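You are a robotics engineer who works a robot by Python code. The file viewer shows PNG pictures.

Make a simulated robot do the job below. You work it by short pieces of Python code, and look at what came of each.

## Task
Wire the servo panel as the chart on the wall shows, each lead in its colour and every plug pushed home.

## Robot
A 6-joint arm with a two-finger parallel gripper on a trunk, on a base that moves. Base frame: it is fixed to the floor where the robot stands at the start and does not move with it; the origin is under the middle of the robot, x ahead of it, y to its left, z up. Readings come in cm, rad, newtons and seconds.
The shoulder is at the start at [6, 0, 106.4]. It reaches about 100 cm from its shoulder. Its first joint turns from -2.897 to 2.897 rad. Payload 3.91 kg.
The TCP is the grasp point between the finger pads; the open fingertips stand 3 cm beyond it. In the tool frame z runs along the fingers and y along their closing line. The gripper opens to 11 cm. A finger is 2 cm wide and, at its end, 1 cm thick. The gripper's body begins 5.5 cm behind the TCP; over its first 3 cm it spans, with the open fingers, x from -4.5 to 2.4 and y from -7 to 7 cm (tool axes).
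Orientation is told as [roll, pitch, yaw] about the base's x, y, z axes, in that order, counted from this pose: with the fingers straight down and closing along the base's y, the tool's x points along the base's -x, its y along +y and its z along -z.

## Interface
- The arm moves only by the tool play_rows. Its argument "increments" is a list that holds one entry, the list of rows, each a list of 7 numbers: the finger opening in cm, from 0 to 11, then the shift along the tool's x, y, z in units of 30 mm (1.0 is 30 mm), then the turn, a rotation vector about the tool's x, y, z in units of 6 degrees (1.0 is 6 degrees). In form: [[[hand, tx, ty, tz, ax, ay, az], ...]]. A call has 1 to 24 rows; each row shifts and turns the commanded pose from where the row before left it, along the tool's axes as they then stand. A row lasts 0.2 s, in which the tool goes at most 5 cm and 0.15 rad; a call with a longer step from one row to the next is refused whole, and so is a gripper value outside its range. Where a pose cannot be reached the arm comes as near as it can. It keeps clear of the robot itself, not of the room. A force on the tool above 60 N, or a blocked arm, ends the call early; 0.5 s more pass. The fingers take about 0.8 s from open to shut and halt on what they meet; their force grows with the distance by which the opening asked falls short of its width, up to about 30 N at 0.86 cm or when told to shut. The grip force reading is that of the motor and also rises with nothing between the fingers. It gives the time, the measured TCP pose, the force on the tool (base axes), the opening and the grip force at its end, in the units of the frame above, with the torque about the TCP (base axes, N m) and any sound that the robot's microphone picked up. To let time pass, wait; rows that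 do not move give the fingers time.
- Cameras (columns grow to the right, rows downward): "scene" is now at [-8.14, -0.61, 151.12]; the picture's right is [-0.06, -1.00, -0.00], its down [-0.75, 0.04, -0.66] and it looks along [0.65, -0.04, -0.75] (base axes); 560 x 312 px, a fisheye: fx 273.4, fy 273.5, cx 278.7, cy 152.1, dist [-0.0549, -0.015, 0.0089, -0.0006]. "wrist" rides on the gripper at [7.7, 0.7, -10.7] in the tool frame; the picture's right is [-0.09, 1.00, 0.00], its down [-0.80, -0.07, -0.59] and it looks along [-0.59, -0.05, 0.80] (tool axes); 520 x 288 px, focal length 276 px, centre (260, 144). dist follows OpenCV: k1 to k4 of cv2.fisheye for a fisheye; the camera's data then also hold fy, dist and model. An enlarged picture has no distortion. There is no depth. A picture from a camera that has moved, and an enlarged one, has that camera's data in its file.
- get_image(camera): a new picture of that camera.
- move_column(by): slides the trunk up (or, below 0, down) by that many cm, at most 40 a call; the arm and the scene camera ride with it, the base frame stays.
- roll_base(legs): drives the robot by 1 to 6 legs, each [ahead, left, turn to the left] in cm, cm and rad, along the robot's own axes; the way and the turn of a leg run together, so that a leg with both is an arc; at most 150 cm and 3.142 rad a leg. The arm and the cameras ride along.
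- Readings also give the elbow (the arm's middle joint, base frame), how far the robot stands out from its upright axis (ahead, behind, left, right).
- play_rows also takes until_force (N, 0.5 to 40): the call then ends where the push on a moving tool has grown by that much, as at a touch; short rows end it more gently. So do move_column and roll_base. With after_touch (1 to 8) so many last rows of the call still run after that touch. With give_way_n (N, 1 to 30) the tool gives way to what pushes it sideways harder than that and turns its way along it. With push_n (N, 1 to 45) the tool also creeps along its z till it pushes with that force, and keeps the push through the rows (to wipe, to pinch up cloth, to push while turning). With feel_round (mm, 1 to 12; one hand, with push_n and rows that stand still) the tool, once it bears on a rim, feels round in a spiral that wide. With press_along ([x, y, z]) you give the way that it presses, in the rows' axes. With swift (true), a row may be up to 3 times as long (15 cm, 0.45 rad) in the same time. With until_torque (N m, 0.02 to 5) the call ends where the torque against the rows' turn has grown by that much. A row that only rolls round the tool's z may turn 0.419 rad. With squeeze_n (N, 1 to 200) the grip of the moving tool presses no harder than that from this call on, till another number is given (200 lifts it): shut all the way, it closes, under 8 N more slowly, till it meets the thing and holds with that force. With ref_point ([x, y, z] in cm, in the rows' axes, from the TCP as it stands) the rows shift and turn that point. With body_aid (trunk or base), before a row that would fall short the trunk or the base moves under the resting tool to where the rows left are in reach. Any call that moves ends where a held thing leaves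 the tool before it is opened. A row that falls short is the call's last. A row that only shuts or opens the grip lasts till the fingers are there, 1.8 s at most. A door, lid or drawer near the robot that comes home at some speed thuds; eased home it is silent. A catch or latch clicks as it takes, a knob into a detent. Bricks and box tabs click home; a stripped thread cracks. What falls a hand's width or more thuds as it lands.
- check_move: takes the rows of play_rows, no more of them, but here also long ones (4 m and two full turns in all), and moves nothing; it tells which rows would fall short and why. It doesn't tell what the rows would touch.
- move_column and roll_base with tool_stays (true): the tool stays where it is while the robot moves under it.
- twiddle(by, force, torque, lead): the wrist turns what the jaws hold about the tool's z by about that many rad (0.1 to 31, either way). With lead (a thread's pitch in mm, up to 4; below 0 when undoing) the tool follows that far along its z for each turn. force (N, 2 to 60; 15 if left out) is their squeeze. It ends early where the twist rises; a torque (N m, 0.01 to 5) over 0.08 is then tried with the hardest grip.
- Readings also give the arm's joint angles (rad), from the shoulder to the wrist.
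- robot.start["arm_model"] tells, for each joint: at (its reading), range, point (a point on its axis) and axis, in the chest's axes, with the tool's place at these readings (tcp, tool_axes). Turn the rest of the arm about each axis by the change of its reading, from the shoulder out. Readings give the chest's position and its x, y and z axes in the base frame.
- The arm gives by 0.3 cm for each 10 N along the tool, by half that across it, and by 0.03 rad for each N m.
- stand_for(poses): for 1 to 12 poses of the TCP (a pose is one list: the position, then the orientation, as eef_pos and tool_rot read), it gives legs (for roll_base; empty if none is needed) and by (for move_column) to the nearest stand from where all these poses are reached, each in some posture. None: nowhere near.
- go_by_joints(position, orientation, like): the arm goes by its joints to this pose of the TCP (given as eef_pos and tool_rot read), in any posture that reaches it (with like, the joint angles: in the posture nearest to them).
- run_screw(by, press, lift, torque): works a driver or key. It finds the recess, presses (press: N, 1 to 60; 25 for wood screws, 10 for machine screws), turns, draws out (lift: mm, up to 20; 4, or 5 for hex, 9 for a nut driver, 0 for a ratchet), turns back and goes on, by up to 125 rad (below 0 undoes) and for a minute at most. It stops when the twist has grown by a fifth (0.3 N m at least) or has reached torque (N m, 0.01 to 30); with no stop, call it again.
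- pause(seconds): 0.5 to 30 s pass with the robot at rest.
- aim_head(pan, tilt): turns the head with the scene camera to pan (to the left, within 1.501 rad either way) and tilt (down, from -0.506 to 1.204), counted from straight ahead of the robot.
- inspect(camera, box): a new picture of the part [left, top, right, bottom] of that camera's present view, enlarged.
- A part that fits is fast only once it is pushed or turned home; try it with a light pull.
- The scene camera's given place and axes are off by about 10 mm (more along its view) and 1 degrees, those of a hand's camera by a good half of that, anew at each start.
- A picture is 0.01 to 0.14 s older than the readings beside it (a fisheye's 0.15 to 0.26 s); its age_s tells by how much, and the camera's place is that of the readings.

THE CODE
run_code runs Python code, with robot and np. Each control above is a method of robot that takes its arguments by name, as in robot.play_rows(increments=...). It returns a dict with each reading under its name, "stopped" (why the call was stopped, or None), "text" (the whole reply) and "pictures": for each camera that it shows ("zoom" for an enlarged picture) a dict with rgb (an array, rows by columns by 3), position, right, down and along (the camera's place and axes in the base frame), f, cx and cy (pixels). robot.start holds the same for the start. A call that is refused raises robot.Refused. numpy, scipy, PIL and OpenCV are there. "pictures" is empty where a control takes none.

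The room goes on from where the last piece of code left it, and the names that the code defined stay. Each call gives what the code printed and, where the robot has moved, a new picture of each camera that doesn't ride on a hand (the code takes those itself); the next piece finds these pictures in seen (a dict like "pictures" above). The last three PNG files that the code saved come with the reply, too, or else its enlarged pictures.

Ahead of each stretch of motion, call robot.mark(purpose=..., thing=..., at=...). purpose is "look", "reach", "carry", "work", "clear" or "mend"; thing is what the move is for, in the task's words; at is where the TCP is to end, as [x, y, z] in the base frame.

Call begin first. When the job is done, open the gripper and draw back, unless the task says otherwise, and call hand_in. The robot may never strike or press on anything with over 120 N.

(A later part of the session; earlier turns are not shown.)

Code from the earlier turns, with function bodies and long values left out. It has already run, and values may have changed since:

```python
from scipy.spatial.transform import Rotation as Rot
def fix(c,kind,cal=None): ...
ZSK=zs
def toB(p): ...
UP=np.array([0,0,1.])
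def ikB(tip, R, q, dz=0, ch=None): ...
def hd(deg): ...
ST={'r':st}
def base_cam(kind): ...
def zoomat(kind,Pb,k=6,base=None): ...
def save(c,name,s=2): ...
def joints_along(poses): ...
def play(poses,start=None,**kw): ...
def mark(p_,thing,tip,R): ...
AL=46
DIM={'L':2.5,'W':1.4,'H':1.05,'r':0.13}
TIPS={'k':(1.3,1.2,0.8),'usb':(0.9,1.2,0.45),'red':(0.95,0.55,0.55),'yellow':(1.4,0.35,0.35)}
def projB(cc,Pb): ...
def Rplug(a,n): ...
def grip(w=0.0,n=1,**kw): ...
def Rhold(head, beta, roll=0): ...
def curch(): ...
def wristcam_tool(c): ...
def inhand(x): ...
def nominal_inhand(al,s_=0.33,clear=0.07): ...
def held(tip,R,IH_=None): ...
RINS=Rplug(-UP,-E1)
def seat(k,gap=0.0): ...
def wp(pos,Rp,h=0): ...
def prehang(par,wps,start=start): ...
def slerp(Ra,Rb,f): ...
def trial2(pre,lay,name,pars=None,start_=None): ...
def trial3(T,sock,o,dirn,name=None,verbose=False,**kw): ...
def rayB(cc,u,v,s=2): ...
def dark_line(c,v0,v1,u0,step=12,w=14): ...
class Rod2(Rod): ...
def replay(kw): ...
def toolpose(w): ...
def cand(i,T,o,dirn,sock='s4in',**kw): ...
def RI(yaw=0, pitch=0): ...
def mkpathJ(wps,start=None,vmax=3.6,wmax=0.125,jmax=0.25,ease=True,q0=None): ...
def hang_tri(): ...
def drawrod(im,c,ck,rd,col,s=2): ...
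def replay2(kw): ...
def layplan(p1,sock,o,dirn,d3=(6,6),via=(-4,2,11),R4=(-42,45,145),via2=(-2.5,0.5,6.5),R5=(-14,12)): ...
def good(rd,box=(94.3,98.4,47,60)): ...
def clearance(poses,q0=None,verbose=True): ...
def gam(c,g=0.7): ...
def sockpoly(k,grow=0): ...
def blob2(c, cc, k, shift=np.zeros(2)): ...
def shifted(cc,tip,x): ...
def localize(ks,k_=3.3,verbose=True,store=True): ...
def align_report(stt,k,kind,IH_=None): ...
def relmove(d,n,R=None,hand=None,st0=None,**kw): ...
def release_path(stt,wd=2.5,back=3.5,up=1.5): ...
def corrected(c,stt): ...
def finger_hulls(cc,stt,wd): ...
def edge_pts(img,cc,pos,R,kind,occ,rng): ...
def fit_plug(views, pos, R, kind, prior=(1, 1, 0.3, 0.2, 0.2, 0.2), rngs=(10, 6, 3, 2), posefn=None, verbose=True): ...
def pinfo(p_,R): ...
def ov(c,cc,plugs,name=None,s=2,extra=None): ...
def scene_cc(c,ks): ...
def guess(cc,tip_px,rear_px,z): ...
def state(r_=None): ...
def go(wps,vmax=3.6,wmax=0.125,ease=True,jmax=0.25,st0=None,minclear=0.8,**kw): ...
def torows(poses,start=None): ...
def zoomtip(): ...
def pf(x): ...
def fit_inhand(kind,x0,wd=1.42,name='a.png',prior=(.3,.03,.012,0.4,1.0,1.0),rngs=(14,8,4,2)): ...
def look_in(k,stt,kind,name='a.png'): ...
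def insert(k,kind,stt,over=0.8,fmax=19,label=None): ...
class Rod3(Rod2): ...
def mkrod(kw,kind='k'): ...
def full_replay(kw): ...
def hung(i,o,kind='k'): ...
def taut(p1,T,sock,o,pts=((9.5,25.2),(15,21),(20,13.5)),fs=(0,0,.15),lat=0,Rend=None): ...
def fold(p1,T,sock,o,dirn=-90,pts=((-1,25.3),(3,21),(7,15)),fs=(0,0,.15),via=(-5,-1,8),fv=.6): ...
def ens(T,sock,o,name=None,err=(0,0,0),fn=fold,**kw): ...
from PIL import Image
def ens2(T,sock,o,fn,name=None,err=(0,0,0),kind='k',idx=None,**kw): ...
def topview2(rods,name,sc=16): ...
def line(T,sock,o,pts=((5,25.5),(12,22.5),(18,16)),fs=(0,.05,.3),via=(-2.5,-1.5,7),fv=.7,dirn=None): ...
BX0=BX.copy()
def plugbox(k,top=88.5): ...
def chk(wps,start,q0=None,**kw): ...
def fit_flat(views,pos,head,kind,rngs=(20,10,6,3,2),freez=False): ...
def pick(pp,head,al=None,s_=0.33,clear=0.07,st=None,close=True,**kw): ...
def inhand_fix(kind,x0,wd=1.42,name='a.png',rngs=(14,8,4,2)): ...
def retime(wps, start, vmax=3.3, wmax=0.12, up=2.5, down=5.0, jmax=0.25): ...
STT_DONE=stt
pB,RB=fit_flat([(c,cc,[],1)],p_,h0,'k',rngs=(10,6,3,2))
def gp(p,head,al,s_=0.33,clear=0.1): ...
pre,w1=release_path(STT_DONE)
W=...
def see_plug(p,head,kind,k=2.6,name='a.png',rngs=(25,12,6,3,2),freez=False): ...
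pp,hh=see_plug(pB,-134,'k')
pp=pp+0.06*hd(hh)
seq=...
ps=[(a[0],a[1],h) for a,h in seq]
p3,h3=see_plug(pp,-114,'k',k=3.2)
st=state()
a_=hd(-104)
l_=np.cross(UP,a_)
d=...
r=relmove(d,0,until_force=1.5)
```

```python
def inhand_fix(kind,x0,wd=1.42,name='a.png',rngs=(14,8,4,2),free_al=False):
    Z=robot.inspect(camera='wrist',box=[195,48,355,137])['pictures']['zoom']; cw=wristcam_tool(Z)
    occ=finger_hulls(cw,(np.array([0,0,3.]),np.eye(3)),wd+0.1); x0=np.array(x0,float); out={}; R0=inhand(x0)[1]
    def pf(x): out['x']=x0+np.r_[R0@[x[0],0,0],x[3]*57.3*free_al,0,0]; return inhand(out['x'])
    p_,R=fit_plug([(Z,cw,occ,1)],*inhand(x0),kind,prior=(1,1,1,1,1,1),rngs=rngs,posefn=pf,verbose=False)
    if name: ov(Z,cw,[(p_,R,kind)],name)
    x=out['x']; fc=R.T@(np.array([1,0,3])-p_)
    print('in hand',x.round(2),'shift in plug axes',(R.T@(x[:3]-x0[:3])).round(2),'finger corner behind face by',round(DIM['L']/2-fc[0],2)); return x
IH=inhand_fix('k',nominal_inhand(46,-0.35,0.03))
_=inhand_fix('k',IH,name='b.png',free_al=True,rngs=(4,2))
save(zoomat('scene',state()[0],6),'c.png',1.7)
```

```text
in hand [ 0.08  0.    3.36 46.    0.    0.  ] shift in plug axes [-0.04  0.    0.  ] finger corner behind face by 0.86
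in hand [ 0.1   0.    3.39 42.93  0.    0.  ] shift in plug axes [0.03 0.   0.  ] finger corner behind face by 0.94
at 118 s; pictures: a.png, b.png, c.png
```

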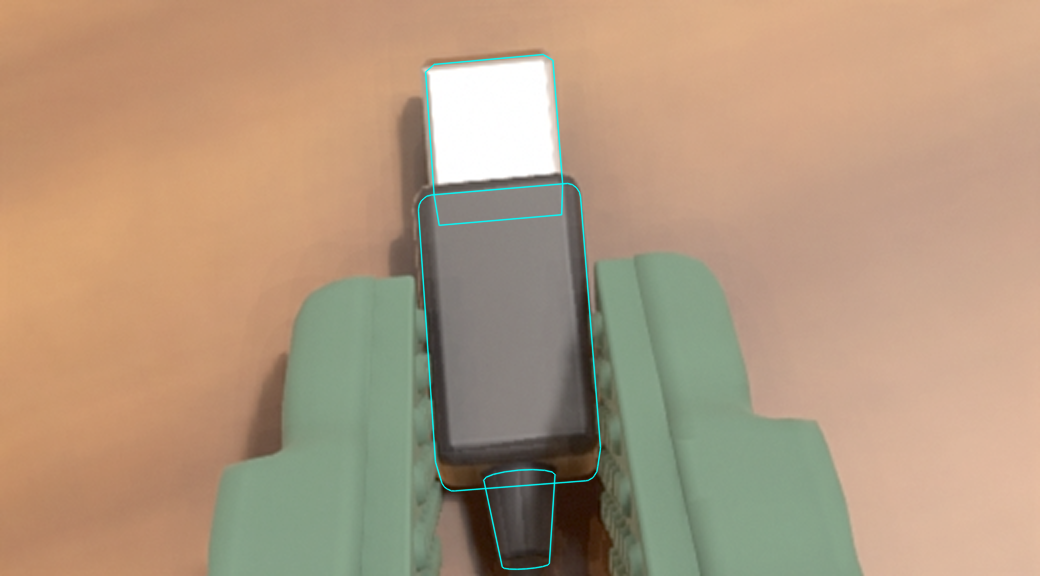

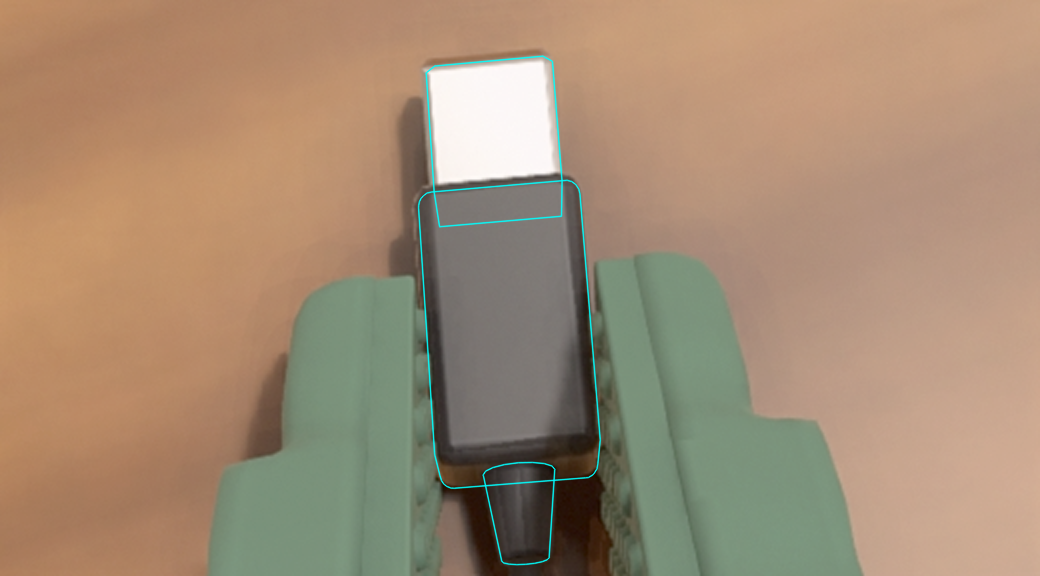

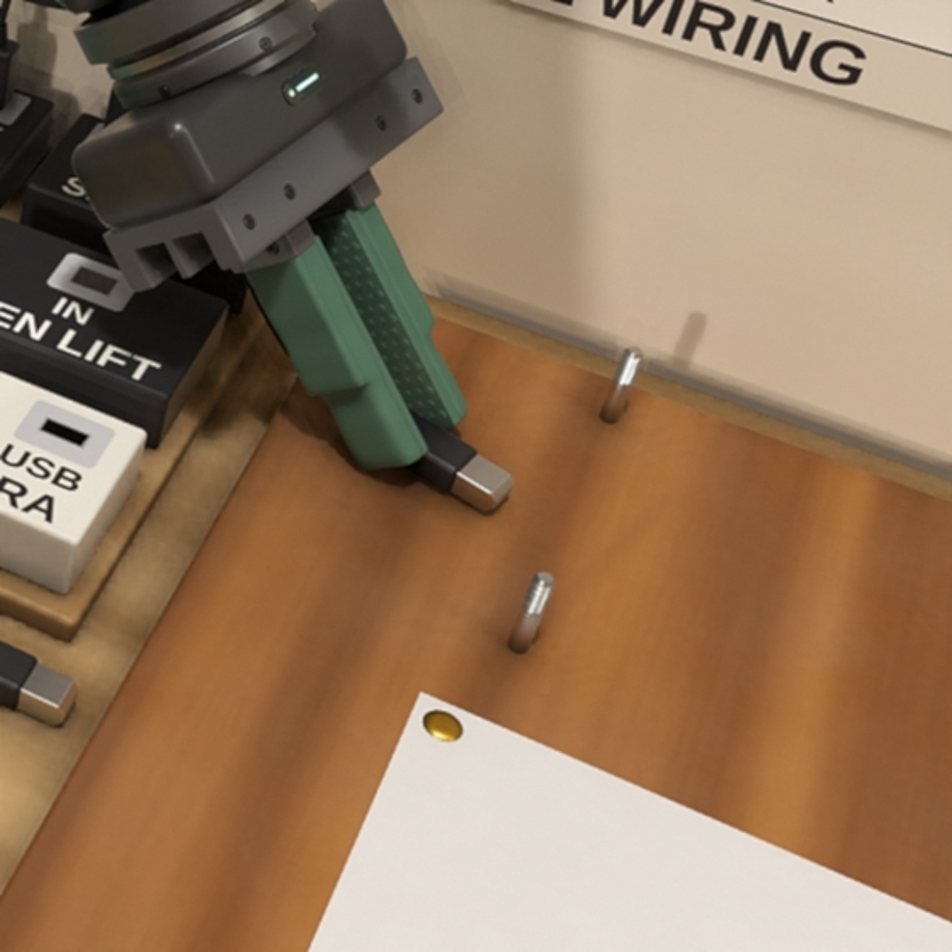

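```python
TIPS['k2']=(1.08,1.15,0.79)
def side_check(kind,IH_,socks=None,name='a.png'):
    st=state(); p_,R_=held(*st,IH_); c=zoomat('scene',p_,6); cc=fix(c,'s'); cc['cx']+=-0.9; cc['cy']+=-0.4; occ=finger_hulls(cc,st,1.5); out={}
    rt,dn=toB(np.array(cc['right'])),toB(np.array(cc['down']))
    def pf(x): out['x']=x; return p_+rt*x[0]+dn*x[1],R_@Rot.from_rotvec([0,x[3],0]).as_matrix()
    p2,R2=fit_plug([(c,cc,occ,1)],p_,R_,kind,prior=(1,1,1,1,1,1),rngs=(6,4,3,2),posefn=pf); print('shift',out['x'][:2].round(2),'pitch down',np.degrees(out['x'][3]).round(1))
    u,v=(projB(cc,p_)[0]*5).astype(int); a=ov(c,cc,[(p_,R_,kind)],None,5); b=ov(c,cc,[(p2,R2,kind)],None,5)
    Image.fromarray(np.hstack([a[v-250:v+250,u-250:u+250],b[v-250:v+250,u-250:u+250]])).save(name)
side_check('k2',IH)
_=inhand_fix('k2',IH,name='b.png',rngs=(8,4,2)); _=inhand_fix('k2',_,name='c.png',rngs=(4,2),free_al=True)
```

```text
fit n [15] rms 0.62 pos [97.09 28.58 82.27] head -104.1 pitch 13.2 roll 0.2
shift [-0.06 -0.33] pitch down 13.3
in hand [ 0.14  0.    3.43 46.    0.    0.  ] shift in plug axes [0.09 0.   0.  ] finger corner behind face by 0.95
in hand [ 0.14  0.    3.43 46.29  0.    0.  ] shift in plug axes [-0.  0.  0.] finger corner behind face by 0.95
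at 118 s; pictures: a.png, b.png, c.png
```

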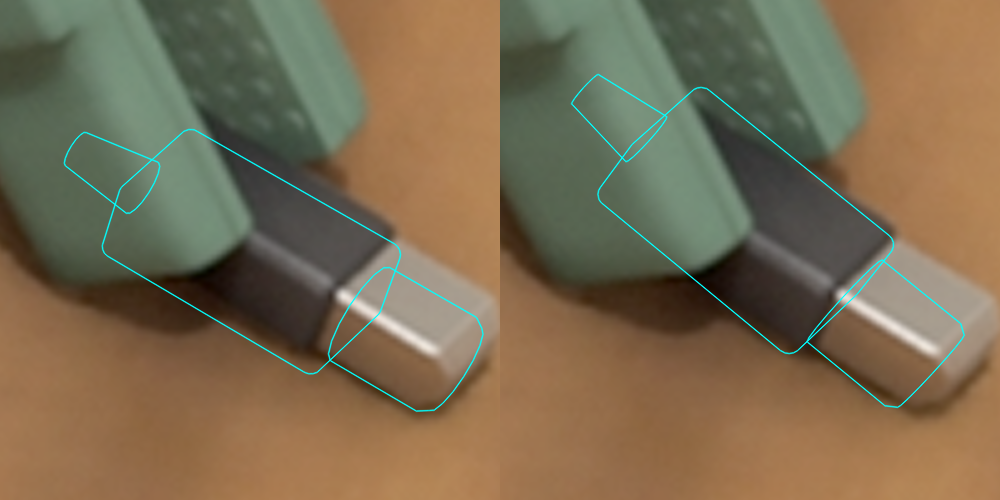

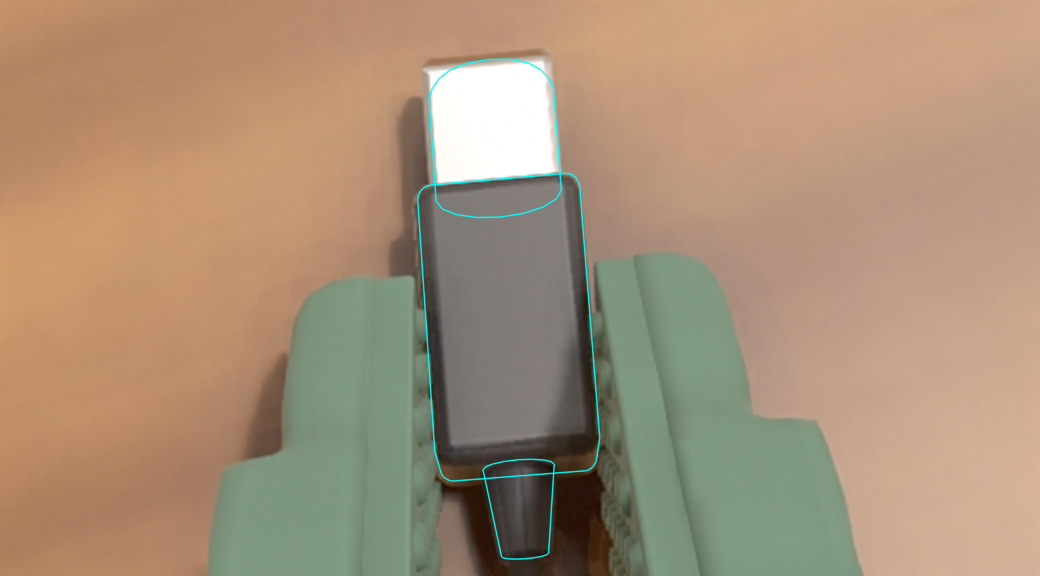

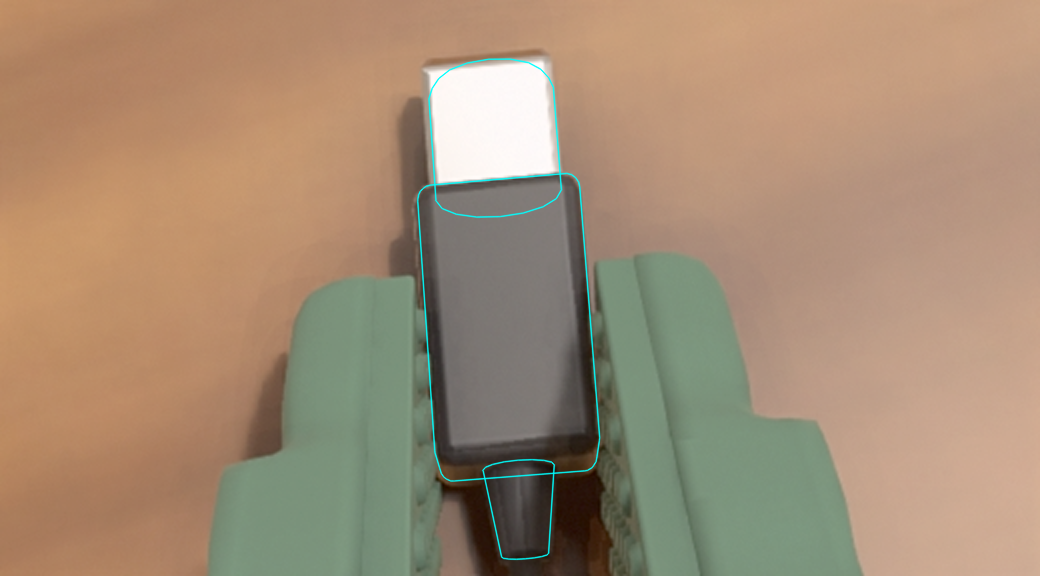

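```python
IH=_.copy(); IH[3]=46
st=state(); p_,R_=held(*st,IH); c=zoomat('scene',p_,6); cc=fix(c,'s'); cc['cx']+=-0.9+1.0; cc['cy']+=-0.4-4.5
u,v=projB(cc,p_)[0]; ims=[]
for pit in(0,3,6):
    R2=R_@Rot.from_rotvec([0,np.radians(pit),0]).as_matrix(); p2=p_+R_[:,0]*1.27-R2[:,0]*1.27
    a=ov(c,cc,[(p2,R2,'k')],None,6); U,V=int(u*6)+70,int(v*6)+50; ims.append(a[V-220:V+220,U-200:U+200])
Image.fromarray(np.hstack(ims)).save('a.png')
```

```text
at 118 s; pictures: a.png
```

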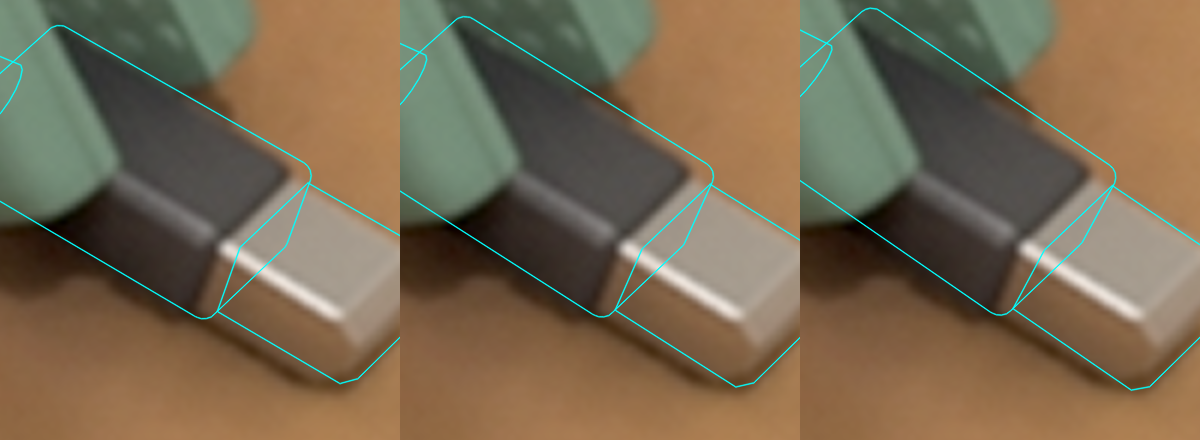

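```python
R0=inhand(IH)[1]; IH=IH+np.r_[R0[:,2]*0.03,-1.5,0,0]; print(IH.round(2))
st=state(); p0,Rp0=held(*st); S_=seat('s3in')
W=[wp(p0+[-0.4,1.0,2.6],slerp(Rp0,RINS,.03)),wp([95,35.5,89.5],slerp(Rp0,RINS,.25)),wp([94.5,46,92.5],slerp(Rp0,RINS,.6)),wp([98,56.5,90.3],slerp(Rp0,RINS,.92)),wp(S_+[-2,-0.2,2.4],RINS),wp(S_+[0,0,2.15],RINS)]
ps=retime(W,st,vmax=3.2,wmax=0.13,up=3,down=3.5); assert joints_along(ps); w_=clearance(ps); assert min(v[0] for v in w_.values())>1.2
mark('carry','black lead (SERVO 2 OUT to SERVO 3 IN), second plug',*W[-1][:2])
r=play(ps,st)
stt=localize(['s2in','s3in','s1out','s1in','POWER','12V','BUS'])
align_report(stt,'s3in','k'); look_in('s3in',stt,'k'); save(base_cam('wrist'),'w.png')
```

```text
[ 0.16  0.    3.41 44.5   0.    0.  ]
rows 21 ik ok True limit hit False min [ 1.15  0.56  0.81 -0.71  0.5  -1.1 ] max [ 1.46  1.04  1.33 -0.22  1.63  0.87] max step [0.03 0.06 0.06 0.13 0.12 0.22]
clearance {'cam': (6.6, [105.0, 60.2, 87.2]), 'body': (2.3, [97.0, 28.9, 82.7]), 'wrist': (2.1, [97.0, 28.9, 82.7]), 'fore': (4.2, [97.0, 28.9, 82.7])}
t=122.6 tip [105.21  60.31  87.23] z [ 0.703  0.003 -0.712] y [0.003 1.    0.006] F [-1.4  0.6  0.2] w 1.41 gf 27.4 q [ 1.16  0.77  1.18 -0.59  0.52  0.83] stop: None
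    ["joints allow a turn about the tool's z of: [2.094, -3.84]"]
    err [0.23 0.16 0.05] [ 0.004 -0.001 -0.002]
   s2in [11.7  1.5] 0.98 
   s3in [10.4  1.7] 0.97 
   s1out [9.6 1.2] 0.98 
   s1in [8.8 1.3] 0.97 
   shift [-0.073 -0.186 -0.009] [ 0.6  0.1 -0.2] sd [0.017 0.011 0.009] res [-0.   0.1 -0.1 -0.4 -0.1  0.3  0.1  0. ]
tip - socket [0.196 0.154 0.902] axis [ 0.001  0.005 -1.   ] w [-0.002 -1.    -0.005]
at 123 s; pictures: scene, a.png, w.png
```

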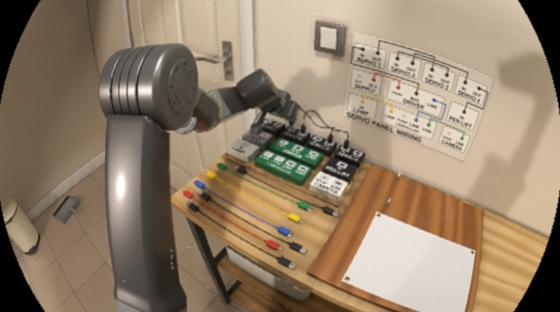

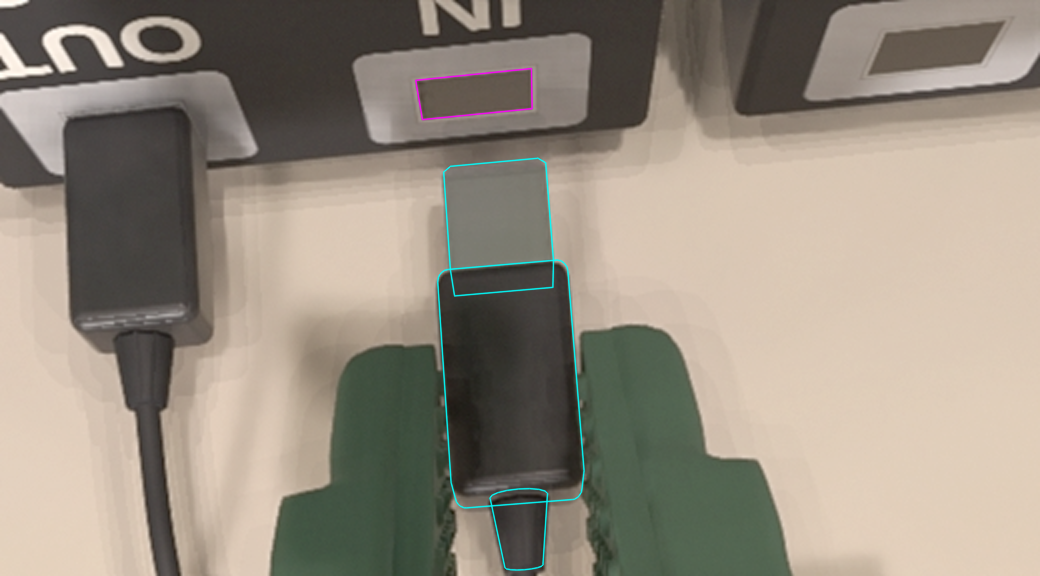

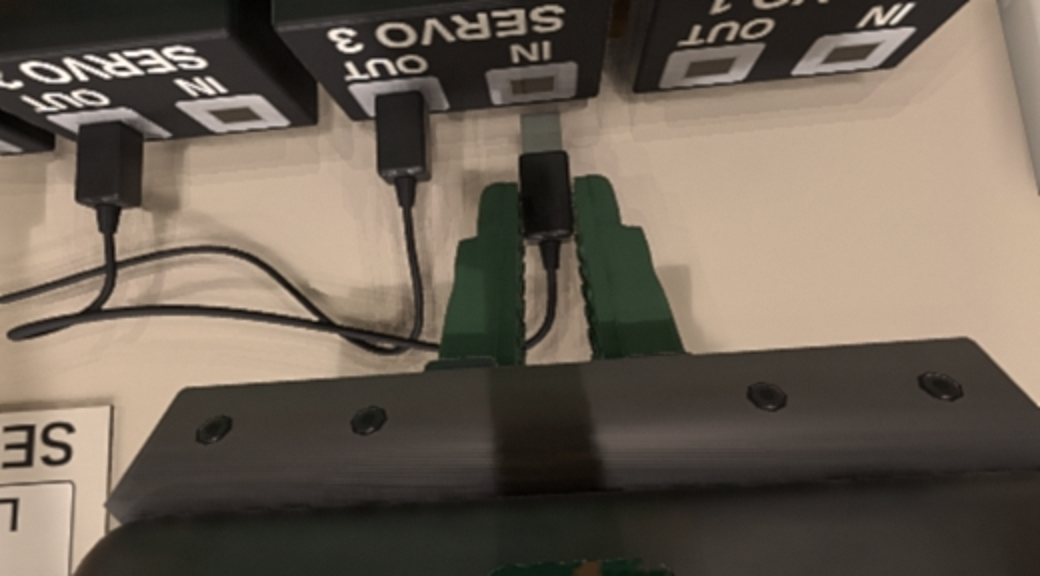

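```python
r=insert('s3in','k',stt,label='black lead, plug into SERVO 3 IN')
stt=localize(['s2in','s1out','s1in'])
align_report(stt,'s3in','k'); look_in('s3in',stt,'k')
save(zoomat('scene',[103,52,86],4),'b.png',2)
```

```text
tip - socket [0.196 0.154 0.902] axis [ 0.001  0.005 -1.   ] w [-0.002 -1.    -0.005]
t=125.7 tip [105.06  60.27  85.04] z [ 0.703  0.001 -0.711] y [0.001 1.    0.004] F [0.3 1.5 2.7] w 1.41 gf 27.9 q [ 1.16  0.79  1.23 -0.65  0.47  0.9 ] stop: None
    ["joints allow a turn about the tool's z of: [2.094, -3.84]", 'heard: snap']
   s2in [14.1  5.9] 0.95 
   s1out [14.   4.9] 0.96 
   s1in [14.5  4.7] 0.96 
   shift [-0.04  -0.243 -0.108] [ 1.1  0.  -1. ] sd [0.013 0.013 0.008] res [-0.1 -0.1  0.   0.  -0.1  0. ]
tip - socket [ 0.047 -0.004 -1.332] axis [ 0.003  0.003 -1.   ] w [ 0.002 -1.    -0.003]
at 126 s; pictures: scene, a.png, b.png
```

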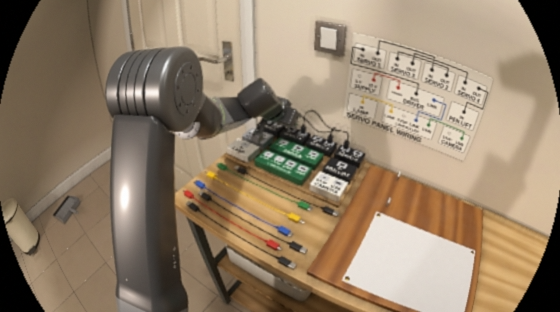

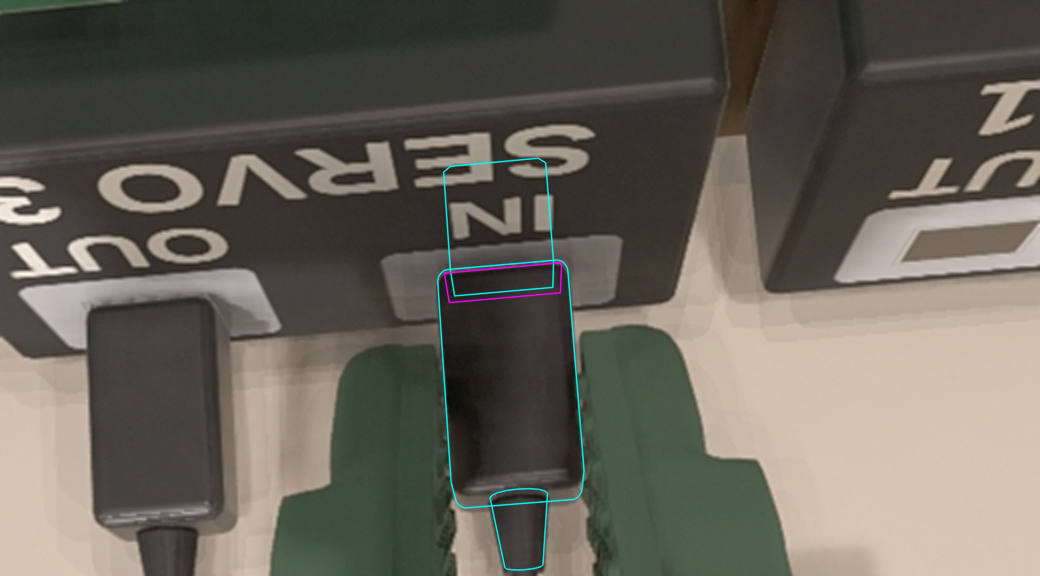

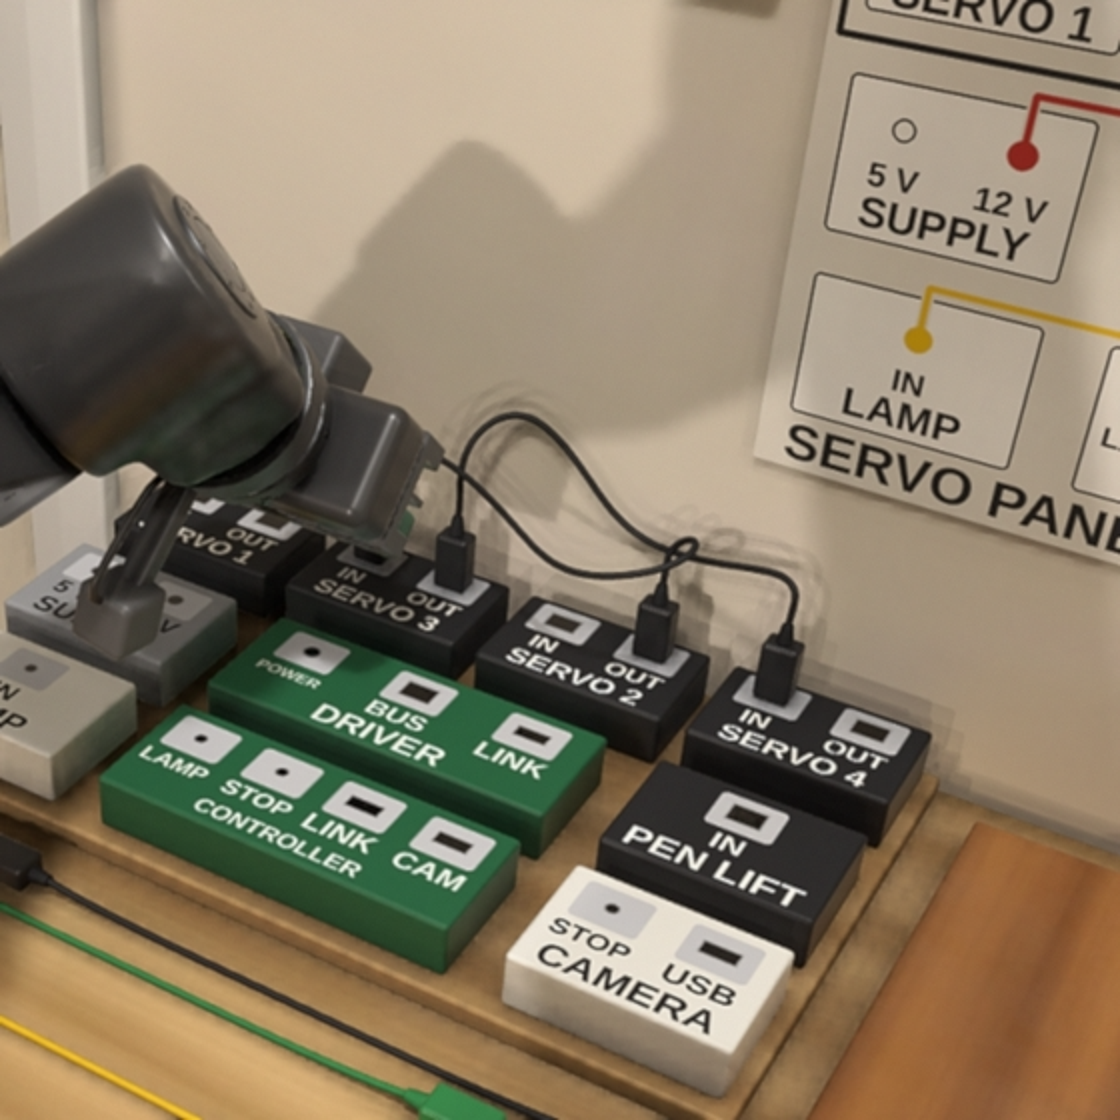

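```python
STT_DONE=stt; IH=nominal_inhand(AL)
BX=np.concatenate([BX0,plugbox('s3in'),plugbox('s3out')])
kw=dict(pts=((9.5,25.4),(14,20),(16.5,12)),fs=(0,0,.15),via=(-4,-0.5,4),fv=.75)
_=ens2((95.3,48.0,ZSK),'s1out',(70,-25,0),line,'a.png',dirn=80,**kw)
_=ens2((88.5,51,ZSK),'s1out',(45,-25,0),line,'b.png',dirn=45,**dict(kw,via=(-3,-1.5,4)))
kf=dict(pts=((0,25),(5,21),(9,15)),fs=(0,0,.15),via=(-5,-1,8),fv=.6)
_=ens2((95.8,52.6,ZSK),'s1out',(-80,-22,0),line,'c.png',dirn=95,**kf)
BX=BX0.copy()
```

```text
(95.3, 48.0, np.float64(83.35811820951024)) s1out (70, -25, 0) {'dirn': 80, 'pts': ((9.5, 25.4), (14, 20), (16.5, 12)), 'fs': (0, 0, 0.15), 'via': (-4, -0.5, 4), 'fv': 0.75} (0, 0, 0)
     pos [92.7 48.8 83.3] head -106 pitch 4 roll 97  off [ -1.4  -3.9 -26.8]
     pos [95.9 49.2 85.7] head -118 pitch 59 roll 1  off [ -1.4  -3.9 -26.7]
     pos [96.7 48.4 83.9] head -141 pitch -0 roll 0  off [ -1.6  -4.3 -26.7]
     pos [93.9 47.9 83.9] head -111 pitch -0 roll -180  off [ -1.7  -4.6 -26.6]
     pos [96.1 46.7 84. ] head -128 pitch -8 roll 180  off [ -1.6  -4.5 -26.6]
     pos [97.5 49.9 83.9] head -142 pitch 0 roll 0  off [ -1.5  -4.2 -26.7]
(88.5, 51, np.float64(83.35811820951024)) s1out (45, -25, 0) {'dirn': 45, 'pts': ((9.5, 25.4), (14, 20), (16.5, 12)), 'fs': (0, 0, 0.15), 'via': (-3, -1.5, 4), 'fv': 0.75} (0, 0, 0)
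     pos [90.5 51.9 83.9] head -155 pitch -1 roll -1  off [ -2.9  -2.9 -26.8]
     pos [90.6 52.2 83.9] head -149 pitch -0 roll -0  off [ -2.9  -2.9 -26.8]
     pos [90.4 51.3 83.9] head -151 pitch -0 roll 0  off [ -3.3  -3.3 -26.7]
     pos [93.1 50.4 83.8] head -135 pitch -3 roll 15  off [ -3.5  -3.5 -26.6]
     pos [91.1 52.  83.9] head -158 pitch -5 roll 0  off [ -3.4  -3.4 -26.6]
     pos [91.7 51.7 83.8] head -162 pitch -5 roll 0  off [ -3.2  -3.2 -26.7]
(95.8, 52.6, np.float64(83.35811820951024)) s1out (-80, -22, 0) {'dirn': 95, 'pts': ((0, 25), (5, 21), (9, 15)), 'fs': (0, 0, 0.15), 'via': (-5, -1, 8), 'fv': 0.6} (0, 0, 0)
     pos [94.4 55.9 83.9] head -108 pitch -2 roll 177  off [ -0.7   4.3 -26.6]
     pos [95.4 55.5 83.9] head -125 pitch -0 roll -180  off [ -0.7   4.2 -26.6]
     pos [93.3 56.  83.6] head -119 pitch 0 roll -158  off [ -0.8   4.6 -26.5]
     pos [95.7 55.4 83.9] head -108 pitch -0 roll -180  off [ -0.9   5.  -26.4]
     pos [93.7 56.5 84. ] head -121 pitch -5 roll 178  off [ -0.8   4.8 -26.4]
     pos [94.8 55.5 83.9] head -107 pitch -0 roll 180  off [ -0.8   4.5 -26.5]
at 126 s; pictures: a.png, b.png, c.png
```

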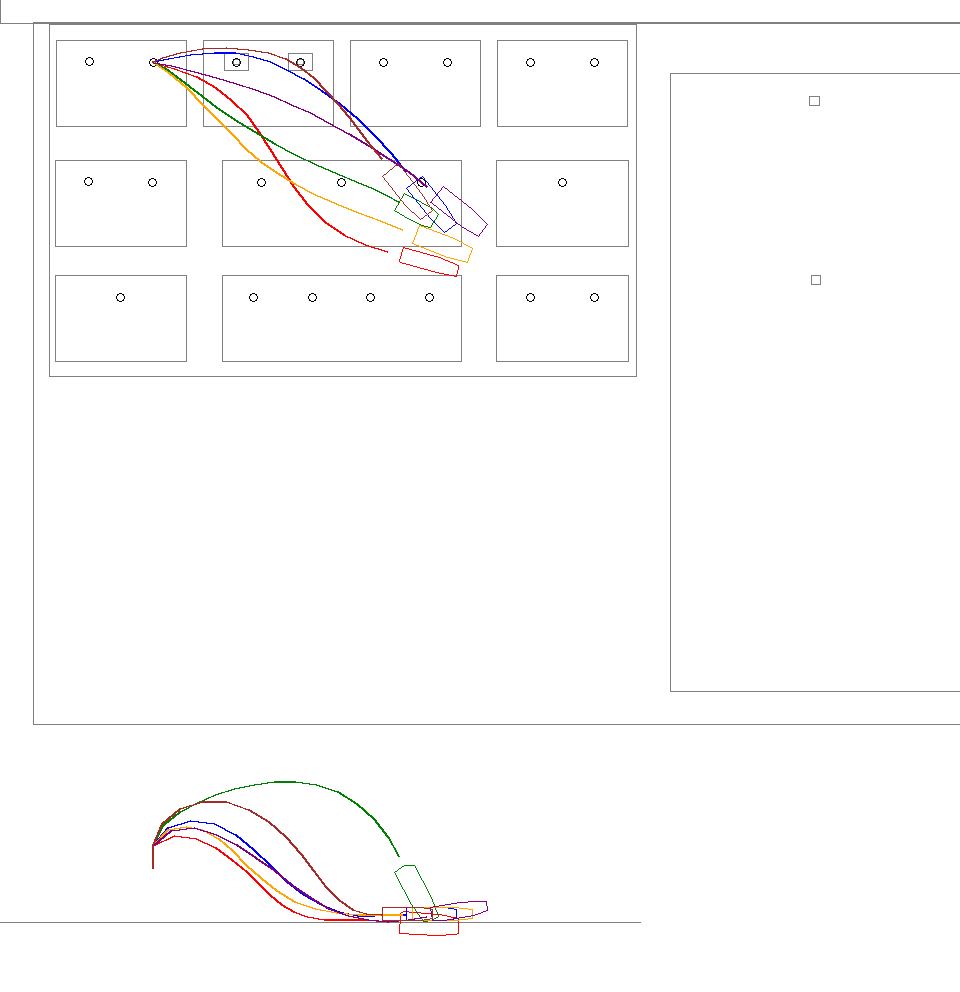

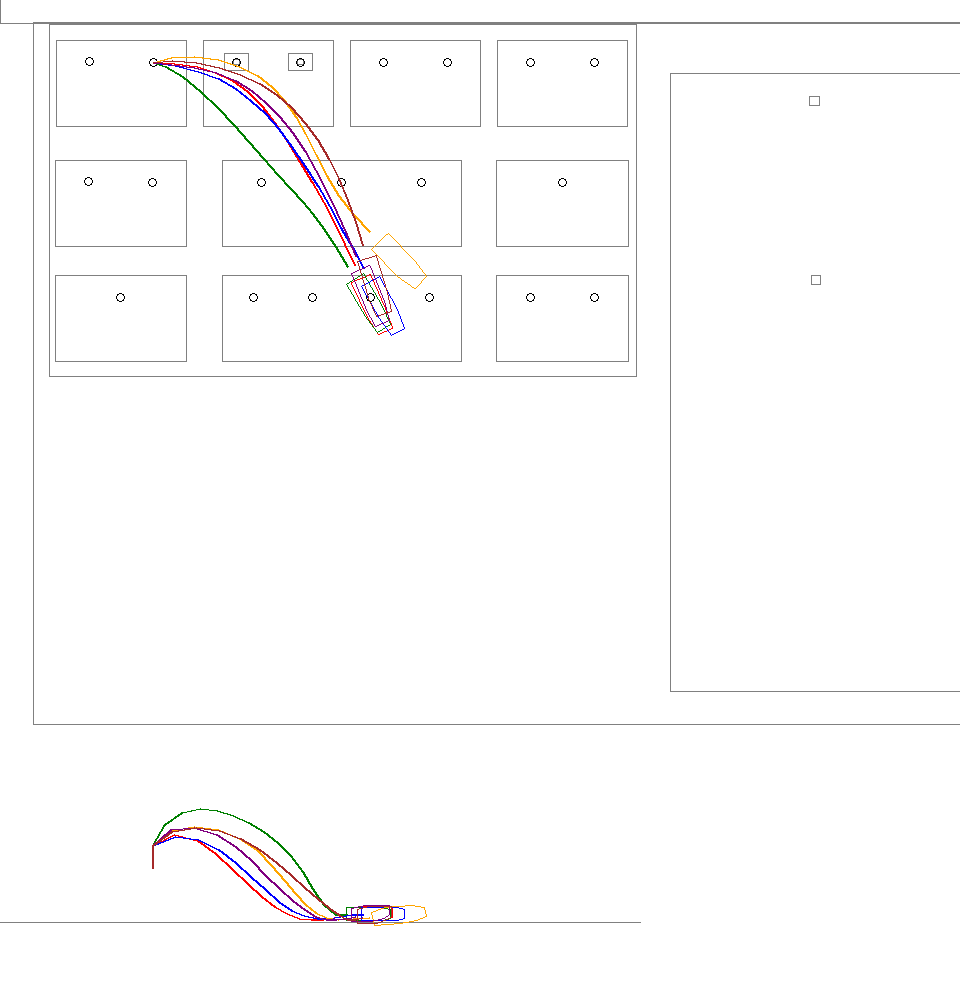

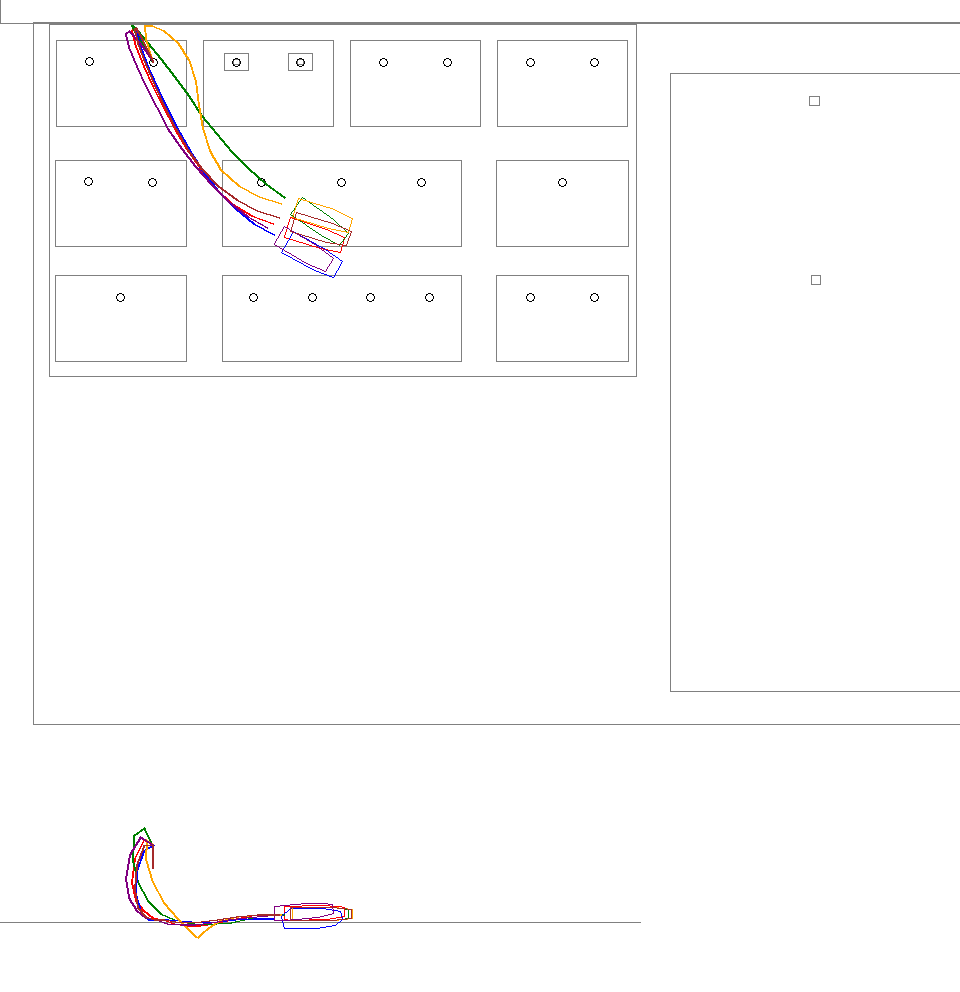

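```python
BX=np.concatenate([BX0,plugbox('s3in'),plugbox('s3out')])
def summ(rods): return
o=(-80,-22,0)
kf=dict(pts=((0,25),(5,21),(9,15)),fs=(0,0,.15),via=(-5,-1,8),fv=.6)
_=ens2((96.8,51.5,ZSK),'s1out',o,line,'a.png',dirn=90,**kf)
_=ens2((96.8,51.5,ZSK),'s1out',o,line,None,dirn=90,err=(1,0,0),**kf)
_=ens2((96.8,51.5,ZSK),'s1out',o,line,None,dirn=90,err=(-1,1,0),**kf)
kf2=dict(pts=((1.5,25.3),(7,21.5),(11,15)),fs=(0,0,.15),via=(-4,0,7),fv=.6)
_=ens2((96.5,51.5,ZSK),'s1out',o,line,'b.png',dirn=88,**kf2)
BX=BX0.copy()
for o_ in [(-80,-22,0),(-70,-25,0),(-90,-20,0)]:
    offs=np.mean([hung(i,o_)[1] for i in (0,3)],0)
    t,R,_=wp(np.array([96.8,51.5,ZSK])-offs+[0,0,2],Rhold(*o_)); q,ok=ikB(t,R,np.array([1.6,0.6,0.8,-1.2,1.7,-1.0]),0,curch()); print(o_,offs.round(1),ok,q.round(2),clearance([(t,R,0)],q,verbose=False))
```

```text
(96.8, 51.5, np.float64(83.35811820951024)) s1out (-80, -22, 0) {'dirn': 90, 'pts': ((0, 25), (5, 21), (9, 15)), 'fs': (0, 0, 0.15), 'via': (-5, -1, 8), 'fv': 0.6} (0, 0, 0)
     pos [99.7 54.9 81.8] head -90 pitch 5 roll -180  off [ -0.7   4.3 -26.6]
     pos [99.8 55.8 81.7] head -95 pitch 1 roll -180  off [ -0.7   4.2 -26.6]
     pos [100.   55.6  81.7] head -95 pitch 2 roll 180  off [ -0.8   4.6 -26.5]
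     pos [99.9 55.  81.7] head -94 pitch 1 roll 180  off [ -0.9   5.  -26.4]
     pos [99.9 57.1 81.9] head -100 pitch 7 roll 179  off [ -0.8   4.8 -26.4]
     pos [99.8 54.8 81.7] head -95 pitch 2 roll 180  off [ -0.8   4.5 -26.5]
(96.8, 51.5, np.float64(83.35811820951024)) s1out (-80, -22, 0) {'dirn': 90, 'pts': ((0, 25), (5, 21), (9, 15)), 'fs': (0, 0, 0.15), 'via': (-5, -1, 8), 'fv': 0.6} (1, 0, 0)
     pos [99.9 54.9 81.8] head -93 pitch 6 roll -180  off [ -0.7   4.3 -26.6]
     pos [99.8 55.1 81.7] head -95 pitch -0 roll -180  off [ -0.7   4.2 -26.6]
     pos [100.2  56.3  81.8] head -92 pitch 3 roll 180  off [ -0.8   4.6 -26.5]
     pos [100.2  54.8  81.8] head -92 pitch 4 roll 180  off [ -0.9   5.  -26.4]
     pos [100.   56.3  81.8] head -95 pitch 5 roll -180  off [ -0.8   4.8 -26.4]
     pos [99.9 54.9 81.7] head -96 pitch 1 roll 180  off [ -0.8   4.5 -26.5]
(96.8, 51.5, np.float64(83.35811820951024)) s1out (-80, -22, 0) {'dirn': 90, 'pts': ((0, 25), (5, 21), (9, 15)), 'fs': (0, 0, 0.15), 'via': (-5, -1, 8), 'fv': 0.6} (-1, 1, 0)
     pos [94.6 55.8 83.9] head -107 pitch -1 roll 180  off [ -0.7   4.3 -26.6]
     pos [95.7 55.5 83.9] head -126 pitch -0 roll -180  off [ -0.7   4.2 -26.6]
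     pos [95.2 55.4 83.9] head -121 pitch -0 roll 180  off [ -0.8   4.6 -26.5]
     pos [95.6 55.2 83.9] head -123 pitch -0 roll 180  off [ -0.9   5.  -26.4]
     pos [95.5 55.9 83.9] head -126 pitch -4 roll -180  off [ -0.8   4.8 -26.4]
     pos [95.7 55.3 83.9] head -109 pitch -0 roll 180  off [ -0.8   4.5 -26.5]
(96.5, 51.5, np.float64(83.35811820951024)) s1out (-80, -22, 0) {'dirn': 88, 'pts': ((1.5, 25.3), (7, 21.5), (11, 15)), 'fs': (0, 0, 0.15), 'via': (-4, 0, 7), 'fv': 0.6} (0, 0, 0)
     pos [96.2 54.6 83.9] head -114 pitch -0 roll 180  off [ -0.7   4.3 -26.6]
     pos [99.8 55.1 81.7] head -95 pitch 0 roll -180  off [ -0.7   4.2 -26.6]
     pos [100.4  55.2  81.8] head -90 pitch 3 roll 180  off [ -0.8   4.6 -26.5]
     pos [100.   55.4  81.8] head -94 pitch 5 roll 180  off [ -0.9   5.  -26.4]
     pos [100.3  56.8  81.9] head -95 pitch 7 roll 176  off [ -0.8   4.8 -26.4]
     pos [99.9 54.8 81.7] head -96 pitch 1 roll 180  off [ -0.8   4.5 -26.5]
(-80, -22, 0) [ -0.8   4.6 -26.5] True [ 1.13  0.95  0.43 -1.19  1.88 -1.65] {'cam': (9.7, [97.6, 46.7, 112.2]), 'body': (5.4, [97.6, 46.7, 112.2]), 'wrist': (8.0, [97.6, 46.7, 112.2]), 'fore': (9.1, [97.6, 46.7, 112.2])}
(-70, -25, 0) [ -1.6   4.3 -26.7] True [ 1.12  0.83  0.67 -1.21  1.69 -1.6 ] {'cam': (10.9, [98.4, 47.0, 112.4]), 'body': (6.1, [98.4, 47.0, 112.4]), 'wrist': (10.0, [98.4, 47.0, 112.4]), 'fore': (12.9, [98.4, 47.0, 112.4])}
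(-90, -20, 0) [  0.    4.8 -26.4] True [ 1.16  1.16 -0.01 -1.27  2.1  -1.82] {'cam': (8.8, [96.8, 46.5, 112.1]), 'body': (5.0, [96.8, 46.5, 112.1]), 'wrist': (6.2, [96.8, 46.5, 112.1]), 'fore': (4.4, [96.8, 46.5, 112.1])}
at 126 s; pictures: a.png, b.png
```

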